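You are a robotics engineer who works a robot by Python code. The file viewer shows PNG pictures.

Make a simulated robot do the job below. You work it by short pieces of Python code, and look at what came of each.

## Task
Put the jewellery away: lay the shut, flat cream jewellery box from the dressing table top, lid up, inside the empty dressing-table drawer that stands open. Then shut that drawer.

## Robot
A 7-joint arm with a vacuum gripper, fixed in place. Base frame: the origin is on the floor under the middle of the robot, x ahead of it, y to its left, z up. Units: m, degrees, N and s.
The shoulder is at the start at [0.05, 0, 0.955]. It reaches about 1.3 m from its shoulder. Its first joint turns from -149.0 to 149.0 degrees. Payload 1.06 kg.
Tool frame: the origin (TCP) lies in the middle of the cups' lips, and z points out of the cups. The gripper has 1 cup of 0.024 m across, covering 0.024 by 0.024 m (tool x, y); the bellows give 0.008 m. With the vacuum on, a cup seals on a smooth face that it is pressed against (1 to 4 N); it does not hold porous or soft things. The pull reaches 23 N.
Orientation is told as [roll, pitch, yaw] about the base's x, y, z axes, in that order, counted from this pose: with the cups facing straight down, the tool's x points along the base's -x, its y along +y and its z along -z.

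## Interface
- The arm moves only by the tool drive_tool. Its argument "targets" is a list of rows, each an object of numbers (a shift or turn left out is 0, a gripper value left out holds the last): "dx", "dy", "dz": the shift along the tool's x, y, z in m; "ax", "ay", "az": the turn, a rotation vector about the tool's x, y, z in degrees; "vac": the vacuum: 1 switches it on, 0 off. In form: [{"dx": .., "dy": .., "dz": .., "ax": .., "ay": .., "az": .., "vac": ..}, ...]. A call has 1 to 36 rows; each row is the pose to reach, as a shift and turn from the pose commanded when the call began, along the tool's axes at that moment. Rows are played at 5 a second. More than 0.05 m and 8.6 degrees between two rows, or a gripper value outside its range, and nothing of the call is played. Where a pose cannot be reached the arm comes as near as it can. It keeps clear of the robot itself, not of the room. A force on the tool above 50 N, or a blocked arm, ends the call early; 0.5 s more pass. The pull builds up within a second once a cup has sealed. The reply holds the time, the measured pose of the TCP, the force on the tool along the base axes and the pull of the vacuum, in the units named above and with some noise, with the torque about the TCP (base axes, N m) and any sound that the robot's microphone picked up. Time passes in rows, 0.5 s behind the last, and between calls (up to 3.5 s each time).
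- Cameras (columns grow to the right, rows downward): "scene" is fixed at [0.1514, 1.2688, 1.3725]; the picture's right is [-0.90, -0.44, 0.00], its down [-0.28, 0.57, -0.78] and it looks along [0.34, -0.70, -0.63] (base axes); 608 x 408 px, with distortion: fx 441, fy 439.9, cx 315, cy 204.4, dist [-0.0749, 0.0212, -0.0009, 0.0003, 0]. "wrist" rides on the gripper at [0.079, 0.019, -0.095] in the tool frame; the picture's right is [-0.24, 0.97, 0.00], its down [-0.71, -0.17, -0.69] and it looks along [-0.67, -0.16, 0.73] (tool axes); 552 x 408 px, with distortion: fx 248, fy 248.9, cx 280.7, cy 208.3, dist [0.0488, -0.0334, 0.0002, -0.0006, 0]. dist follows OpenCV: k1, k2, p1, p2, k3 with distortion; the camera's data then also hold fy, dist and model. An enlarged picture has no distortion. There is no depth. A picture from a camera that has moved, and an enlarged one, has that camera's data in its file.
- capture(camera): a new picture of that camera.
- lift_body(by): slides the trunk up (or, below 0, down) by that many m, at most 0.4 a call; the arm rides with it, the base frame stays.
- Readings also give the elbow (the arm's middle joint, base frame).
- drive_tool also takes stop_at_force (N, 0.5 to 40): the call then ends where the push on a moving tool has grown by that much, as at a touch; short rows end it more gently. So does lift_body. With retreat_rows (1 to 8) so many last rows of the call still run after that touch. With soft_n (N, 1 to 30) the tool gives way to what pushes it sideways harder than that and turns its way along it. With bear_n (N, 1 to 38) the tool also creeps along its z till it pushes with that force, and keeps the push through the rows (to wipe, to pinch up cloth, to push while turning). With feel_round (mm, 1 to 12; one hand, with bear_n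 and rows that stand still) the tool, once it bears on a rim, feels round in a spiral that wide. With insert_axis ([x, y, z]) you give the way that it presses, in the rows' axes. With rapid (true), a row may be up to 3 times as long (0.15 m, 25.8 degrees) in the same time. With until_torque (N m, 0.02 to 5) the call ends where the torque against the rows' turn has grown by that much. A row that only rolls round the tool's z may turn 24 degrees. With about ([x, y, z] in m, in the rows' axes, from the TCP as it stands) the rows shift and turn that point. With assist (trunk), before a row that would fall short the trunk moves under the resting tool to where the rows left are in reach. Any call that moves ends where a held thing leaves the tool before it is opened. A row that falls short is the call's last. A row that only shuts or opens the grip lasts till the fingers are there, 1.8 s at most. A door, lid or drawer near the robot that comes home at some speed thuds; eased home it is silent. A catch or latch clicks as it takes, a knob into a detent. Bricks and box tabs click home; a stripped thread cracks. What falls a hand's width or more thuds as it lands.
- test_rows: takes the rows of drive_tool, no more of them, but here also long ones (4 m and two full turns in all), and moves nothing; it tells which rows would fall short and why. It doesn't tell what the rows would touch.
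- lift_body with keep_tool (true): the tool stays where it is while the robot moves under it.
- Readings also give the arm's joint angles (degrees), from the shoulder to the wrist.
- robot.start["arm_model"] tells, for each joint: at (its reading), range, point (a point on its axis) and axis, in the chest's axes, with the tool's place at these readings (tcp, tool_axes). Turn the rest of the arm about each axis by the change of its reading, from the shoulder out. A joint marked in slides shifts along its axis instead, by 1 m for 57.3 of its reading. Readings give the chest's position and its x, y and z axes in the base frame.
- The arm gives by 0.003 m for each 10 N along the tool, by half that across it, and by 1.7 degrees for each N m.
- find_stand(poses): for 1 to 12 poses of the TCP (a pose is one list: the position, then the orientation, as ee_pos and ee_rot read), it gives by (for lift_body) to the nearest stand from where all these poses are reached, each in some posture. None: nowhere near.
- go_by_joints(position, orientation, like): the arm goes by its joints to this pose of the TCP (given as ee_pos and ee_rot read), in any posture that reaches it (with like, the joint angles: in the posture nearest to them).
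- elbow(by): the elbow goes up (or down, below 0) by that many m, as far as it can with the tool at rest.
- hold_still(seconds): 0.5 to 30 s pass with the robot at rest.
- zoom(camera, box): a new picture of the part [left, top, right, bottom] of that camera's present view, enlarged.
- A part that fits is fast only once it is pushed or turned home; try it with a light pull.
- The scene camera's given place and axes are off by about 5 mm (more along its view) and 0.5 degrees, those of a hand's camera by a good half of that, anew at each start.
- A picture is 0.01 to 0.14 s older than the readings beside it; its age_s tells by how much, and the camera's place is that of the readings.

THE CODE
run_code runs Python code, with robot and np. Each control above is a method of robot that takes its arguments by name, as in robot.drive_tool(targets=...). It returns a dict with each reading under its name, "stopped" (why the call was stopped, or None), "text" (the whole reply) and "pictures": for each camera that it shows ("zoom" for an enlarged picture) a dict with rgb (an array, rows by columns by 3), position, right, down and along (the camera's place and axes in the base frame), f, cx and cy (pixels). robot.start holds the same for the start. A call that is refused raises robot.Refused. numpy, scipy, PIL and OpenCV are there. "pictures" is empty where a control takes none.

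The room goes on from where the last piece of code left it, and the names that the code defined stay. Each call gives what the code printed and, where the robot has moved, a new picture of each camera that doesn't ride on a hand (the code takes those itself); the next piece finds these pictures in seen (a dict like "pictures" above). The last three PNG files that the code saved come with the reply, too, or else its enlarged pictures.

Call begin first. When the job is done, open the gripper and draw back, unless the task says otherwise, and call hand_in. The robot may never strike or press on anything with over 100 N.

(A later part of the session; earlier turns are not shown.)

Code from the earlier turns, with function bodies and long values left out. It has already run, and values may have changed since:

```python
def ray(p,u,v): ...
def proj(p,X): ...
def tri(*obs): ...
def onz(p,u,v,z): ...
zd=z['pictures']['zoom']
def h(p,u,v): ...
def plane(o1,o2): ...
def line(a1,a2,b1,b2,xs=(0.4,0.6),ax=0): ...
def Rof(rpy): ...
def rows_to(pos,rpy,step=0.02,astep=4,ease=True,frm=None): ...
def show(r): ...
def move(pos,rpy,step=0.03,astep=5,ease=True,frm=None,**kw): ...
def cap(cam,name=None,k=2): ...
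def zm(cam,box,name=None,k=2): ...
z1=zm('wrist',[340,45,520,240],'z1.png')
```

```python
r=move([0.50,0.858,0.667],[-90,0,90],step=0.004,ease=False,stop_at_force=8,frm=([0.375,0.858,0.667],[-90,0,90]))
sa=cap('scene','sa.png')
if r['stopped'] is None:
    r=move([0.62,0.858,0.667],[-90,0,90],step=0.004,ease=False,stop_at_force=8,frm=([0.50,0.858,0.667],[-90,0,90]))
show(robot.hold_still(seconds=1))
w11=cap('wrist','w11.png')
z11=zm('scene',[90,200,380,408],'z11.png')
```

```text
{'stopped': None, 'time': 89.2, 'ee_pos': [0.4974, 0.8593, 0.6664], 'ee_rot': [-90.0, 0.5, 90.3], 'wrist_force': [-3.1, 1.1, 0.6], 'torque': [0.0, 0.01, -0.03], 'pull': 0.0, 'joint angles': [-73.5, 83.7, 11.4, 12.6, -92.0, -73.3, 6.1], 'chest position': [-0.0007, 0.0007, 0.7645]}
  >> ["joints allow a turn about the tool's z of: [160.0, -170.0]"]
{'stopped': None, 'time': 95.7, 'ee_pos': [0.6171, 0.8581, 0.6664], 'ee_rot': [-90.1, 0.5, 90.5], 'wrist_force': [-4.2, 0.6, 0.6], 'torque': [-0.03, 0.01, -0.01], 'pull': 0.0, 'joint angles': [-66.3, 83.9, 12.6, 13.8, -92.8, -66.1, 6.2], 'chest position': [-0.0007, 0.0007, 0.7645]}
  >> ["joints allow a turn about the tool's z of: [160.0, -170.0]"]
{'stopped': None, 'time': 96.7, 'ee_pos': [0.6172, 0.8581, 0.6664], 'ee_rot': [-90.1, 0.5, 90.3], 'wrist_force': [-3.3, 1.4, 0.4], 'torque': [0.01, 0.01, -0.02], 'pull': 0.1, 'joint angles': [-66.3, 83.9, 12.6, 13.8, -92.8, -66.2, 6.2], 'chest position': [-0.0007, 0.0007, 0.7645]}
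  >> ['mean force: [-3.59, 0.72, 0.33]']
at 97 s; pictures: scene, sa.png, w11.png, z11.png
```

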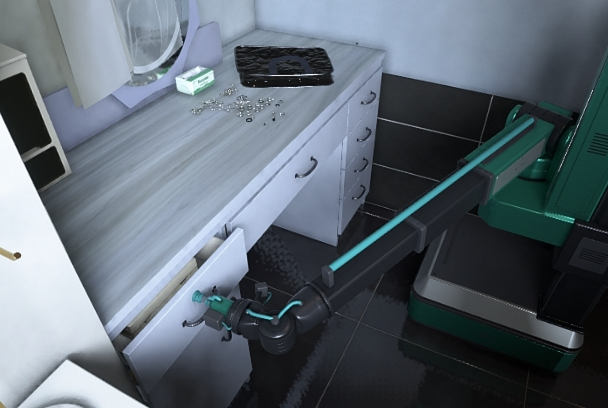

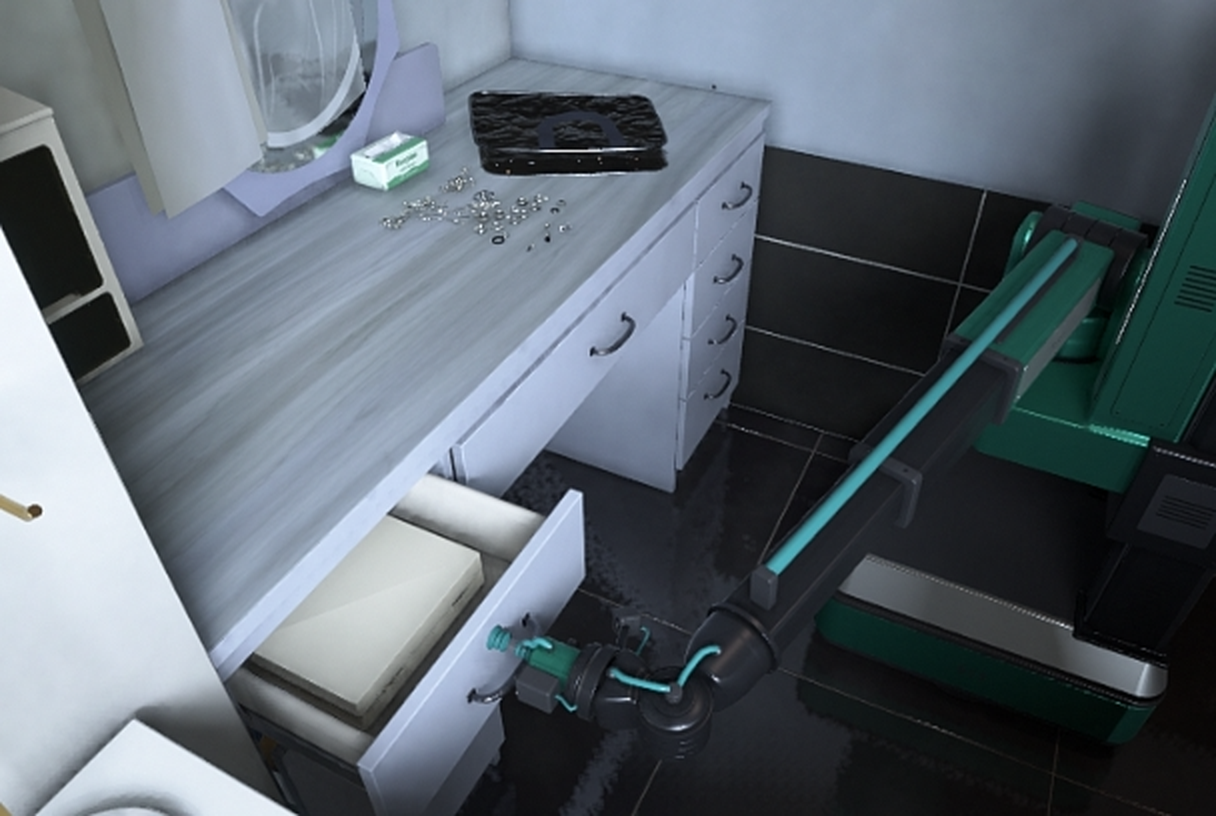

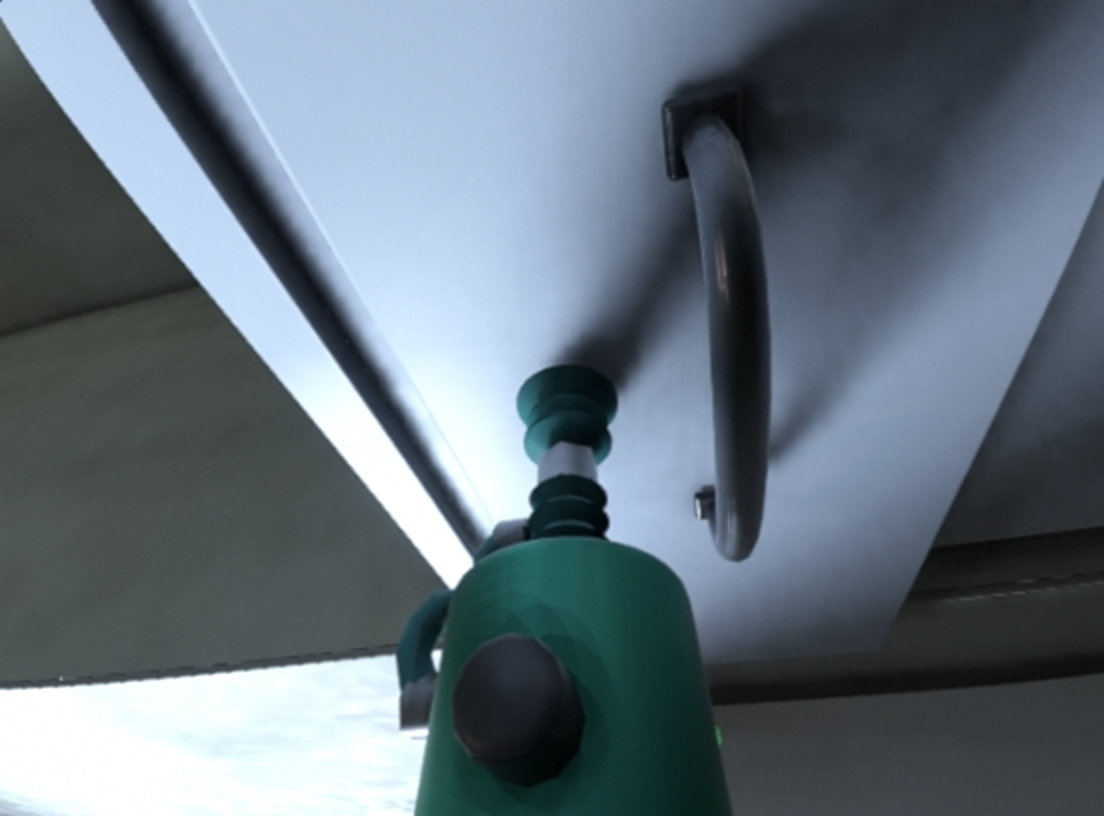

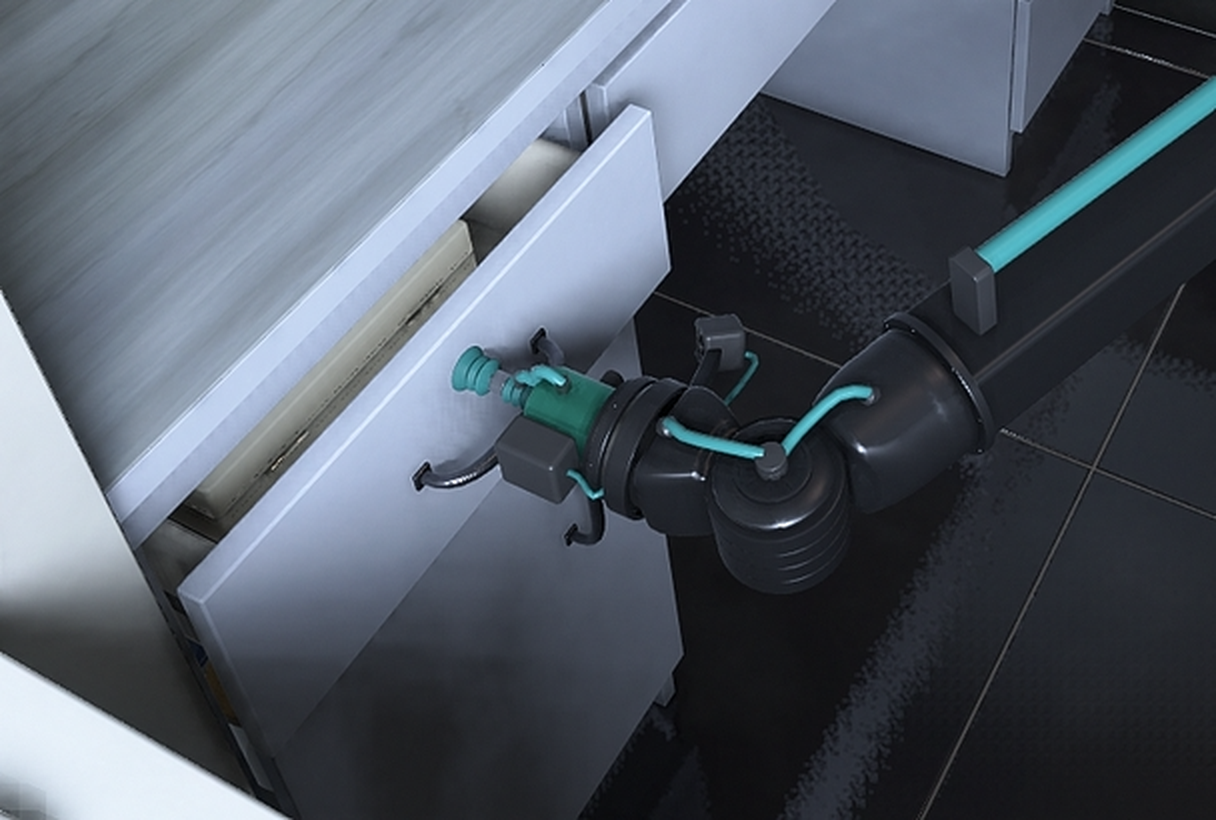

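```python
r=move([0.673,0.858,0.667],[-90,0,90],step=0.0015,ease=False,stop_at_force=7,frm=([0.62,0.858,0.667],[-90,0,90]))
show(robot.hold_still(seconds=1))
w12=cap('wrist','w12.png')
z12=zm('scene',[90,200,290,408],'z12.png')
```

```text
{'stopped': "stopped in row 31: the force on the tool changed by as much as was asked; the commanded pose now lies on the row's line, as far along as the tool got", 'time': 103.4, 'ee_pos': [0.6567, 0.8591, 0.6672], 'ee_rot': [-90.2, 0.5, 90.4], 'wrist_force': [-4.2, -0.5, -2.5], 'torque': [-0.01, -0.07, 0.02], 'pull': 0.0, 'joint angles': [-64.3, 84.1, 13.1, 14.2, -93.1, -64.1, 6.2], 'chest position': [-0.0006, 0.0008, 0.7645]}
  >> ["joints allow a turn about the tool's z of: [160.0, -170.0]", "stopped in row 31: the force on the tool changed by as much as was asked; the commanded pose now lies on the row's line, as far along as the tool got"]
{'stopped': None, 'time': 104.4, 'ee_pos': [0.6566, 0.8593, 0.6674], 'ee_rot': [-90.2, 0.5, 90.4], 'wrist_force': [-5.0, -1.0, -2.3], 'torque': [0.0, -0.03, 0.01], 'pull': 0.1, 'joint angles': [-64.2, 84.1, 13.1, 14.3, -93.1, -64.0, 6.2], 'chest position': [-0.0006, 0.0007, 0.7645]}
  >> ['mean force: [-4.99, -0.88, -1.82]']
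at 104 s; pictures: scene, w12.png, z12.png
```

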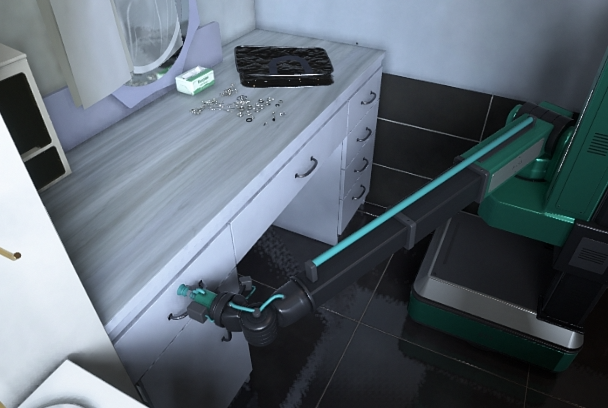

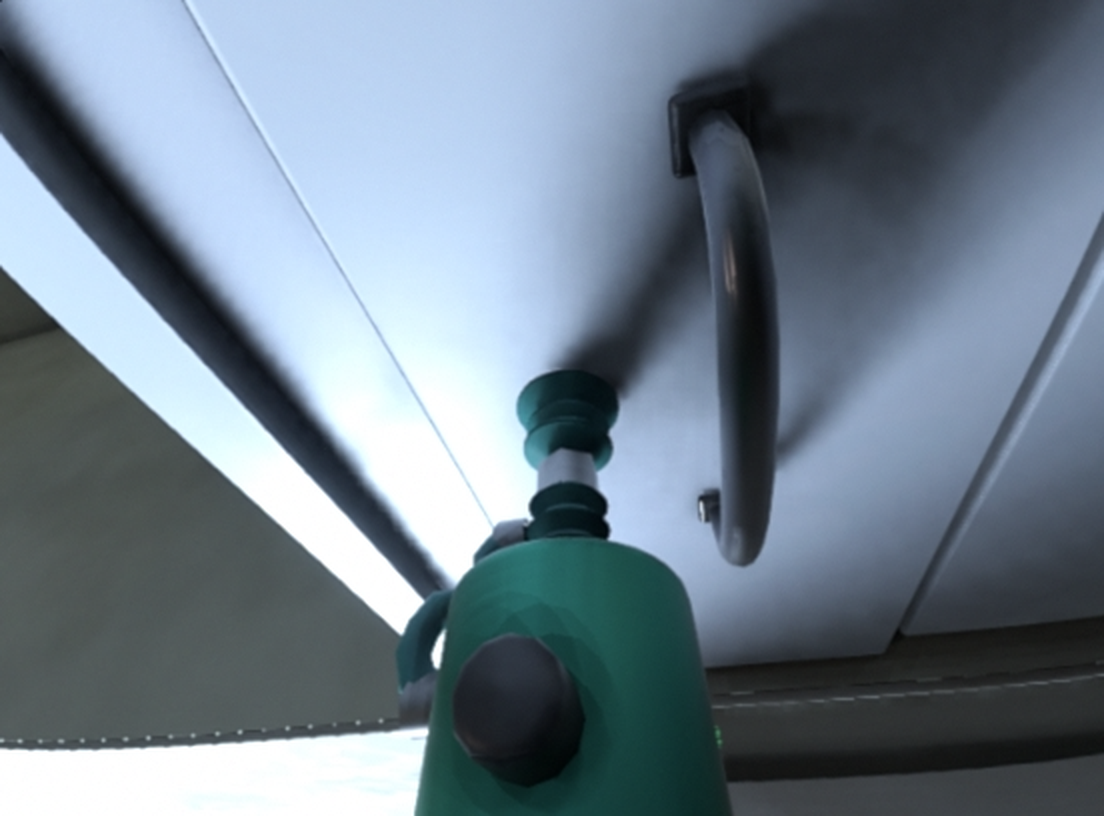

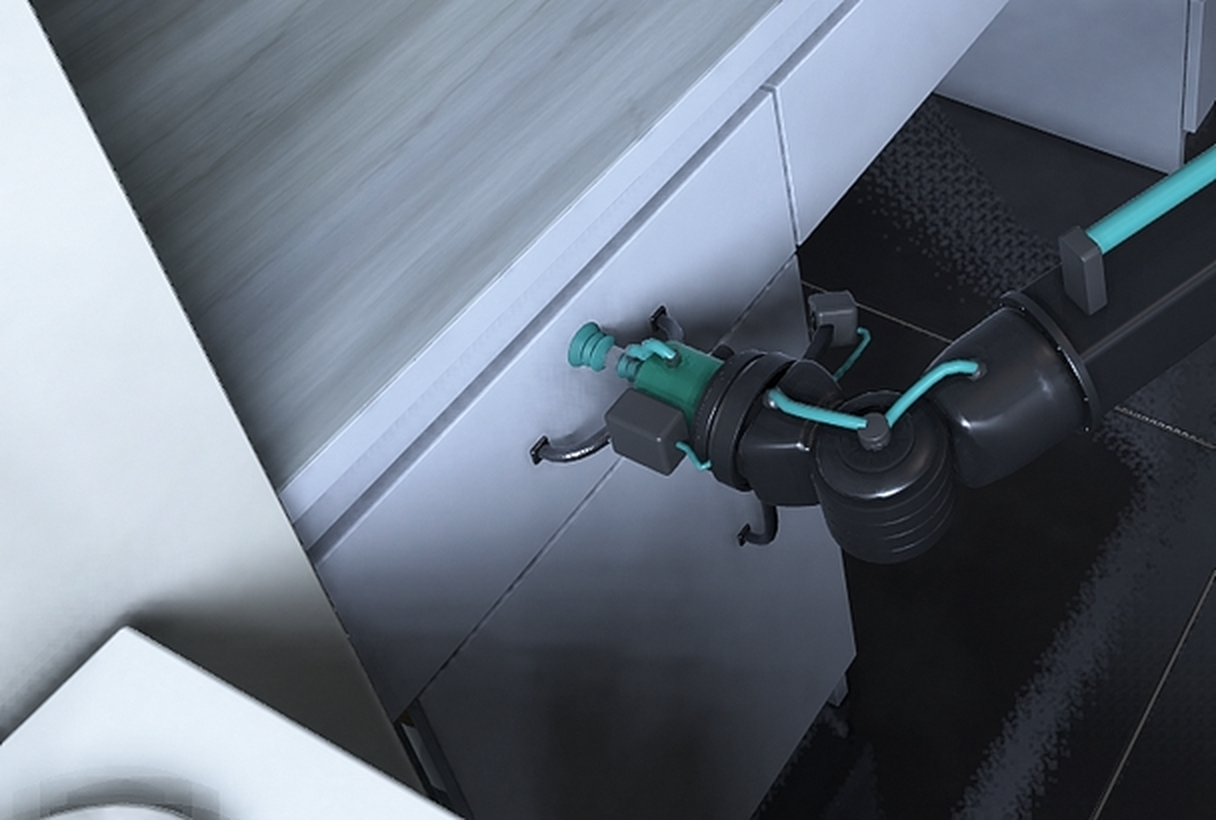

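```python
move([0.62,0.858,0.667],[-90,0,90],step=0.005)
move([0.42,0.80,0.70],[-90,0,90],step=0.025)
show(robot.hold_still(seconds=3))
w13=cap('wrist','w13.png')
z13=zm('scene',[195,200,265,270],'z13.png',1)
s13=cap('scene','s13.png')
```

```text
{'stopped': None, 'time': 107.0, 'ee_pos': [0.6212, 0.8577, 0.6657], 'ee_rot': [-90.0, 0.1, 89.9], 'wrist_force': [-0.5, -0.6, -0.9], 'torque': [0.02, 0.02, 0.0], 'pull': 0.0, 'joint angles': [-66.2, 84.0, 12.7, 13.8, -92.5, -66.4, 6.4], 'chest position': [-0.0005, 0.0007, 0.7645]}
  >> ["joints allow a turn about the tool's z of: [160.0, -170.0]"]
{'stopped': None, 'time': 110.0, 'ee_pos': [0.4201, 0.8004, 0.6987], 'ee_rot': [-89.7, -0.4, 89.8], 'wrist_force': [-0.2, 0.2, 0.7], 'torque': [-0.02, 0.01, -0.01], 'pull': 0.1, 'joint angles': [-77.5, 85.5, 9.3, 10.4, -90.7, -77.6, 4.9], 'chest position': [-0.0005, 0.0006, 0.7645]}
  >> ["joints allow a turn about the tool's z of: [160.0, -170.0]"]
{'stopped': None, 'time': 113.0, 'ee_pos': [0.4203, 0.8006, 0.6986], 'ee_rot': [-89.7, -0.4, 89.8], 'wrist_force': [-0.2, 0.4, 0.2], 'torque': [0.01, -0.01, 0.01], 'pull': 0.1, 'joint angles': [-77.5, 85.5, 9.3, 10.4, -90.7, -77.6, 4.9], 'chest position': [-0.0005, 0.0006, 0.7645]}
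  >> ['mean force: [0.08, 0.11, 0.1]']
at 113 s; pictures: scene, w13.png, z13.png, s13.png
```

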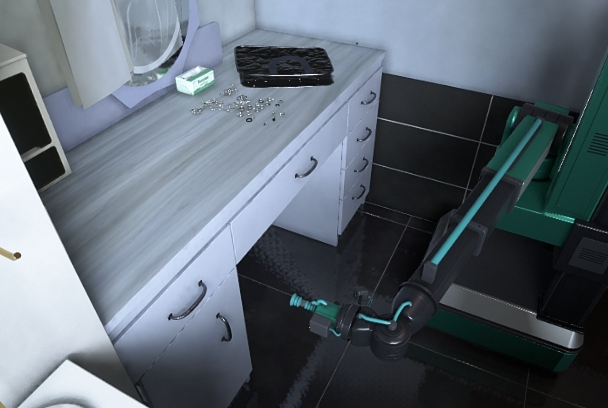

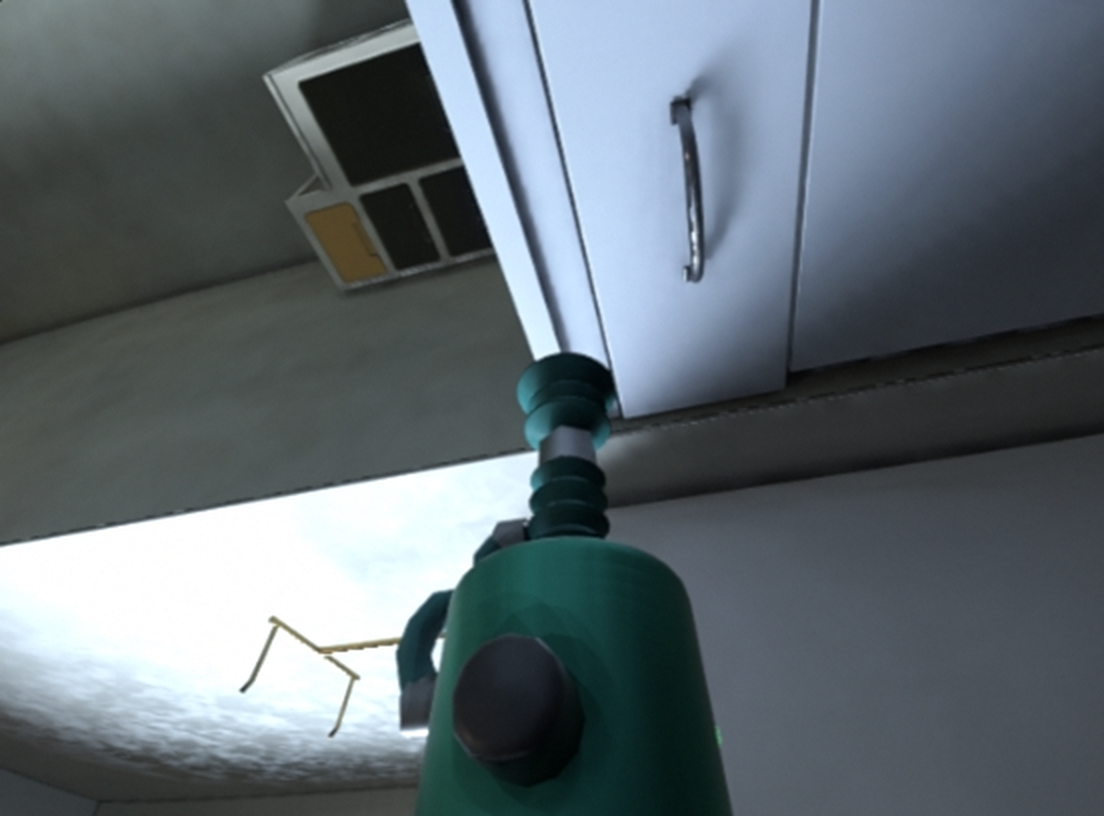

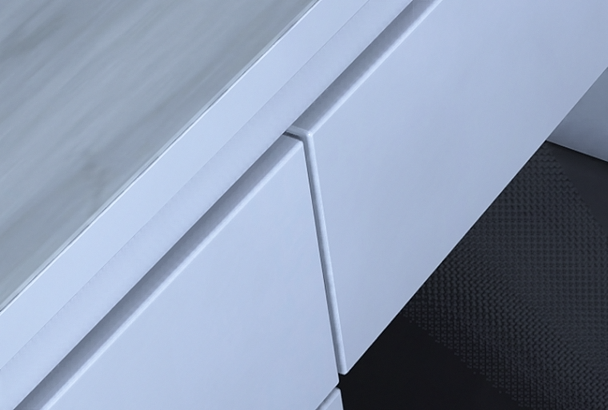

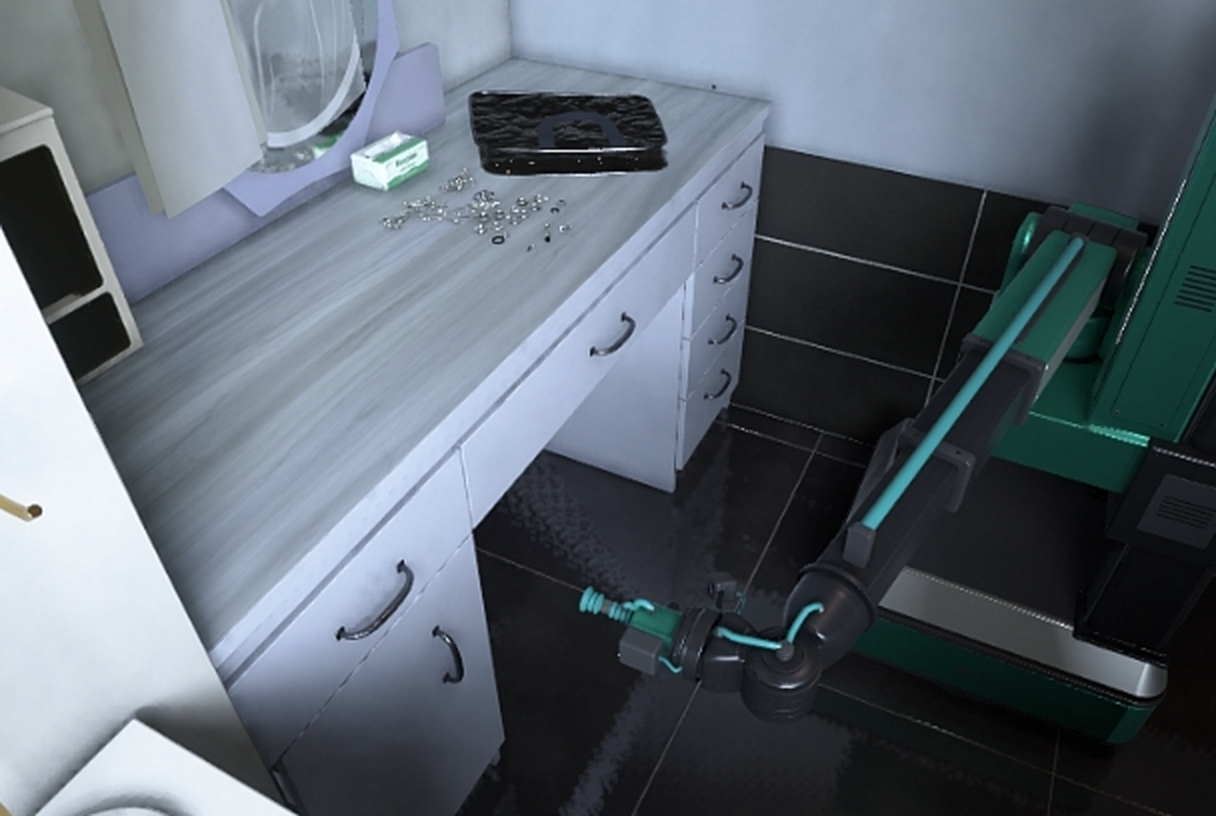

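Request:
hand_in()

```text
Handed in.
```

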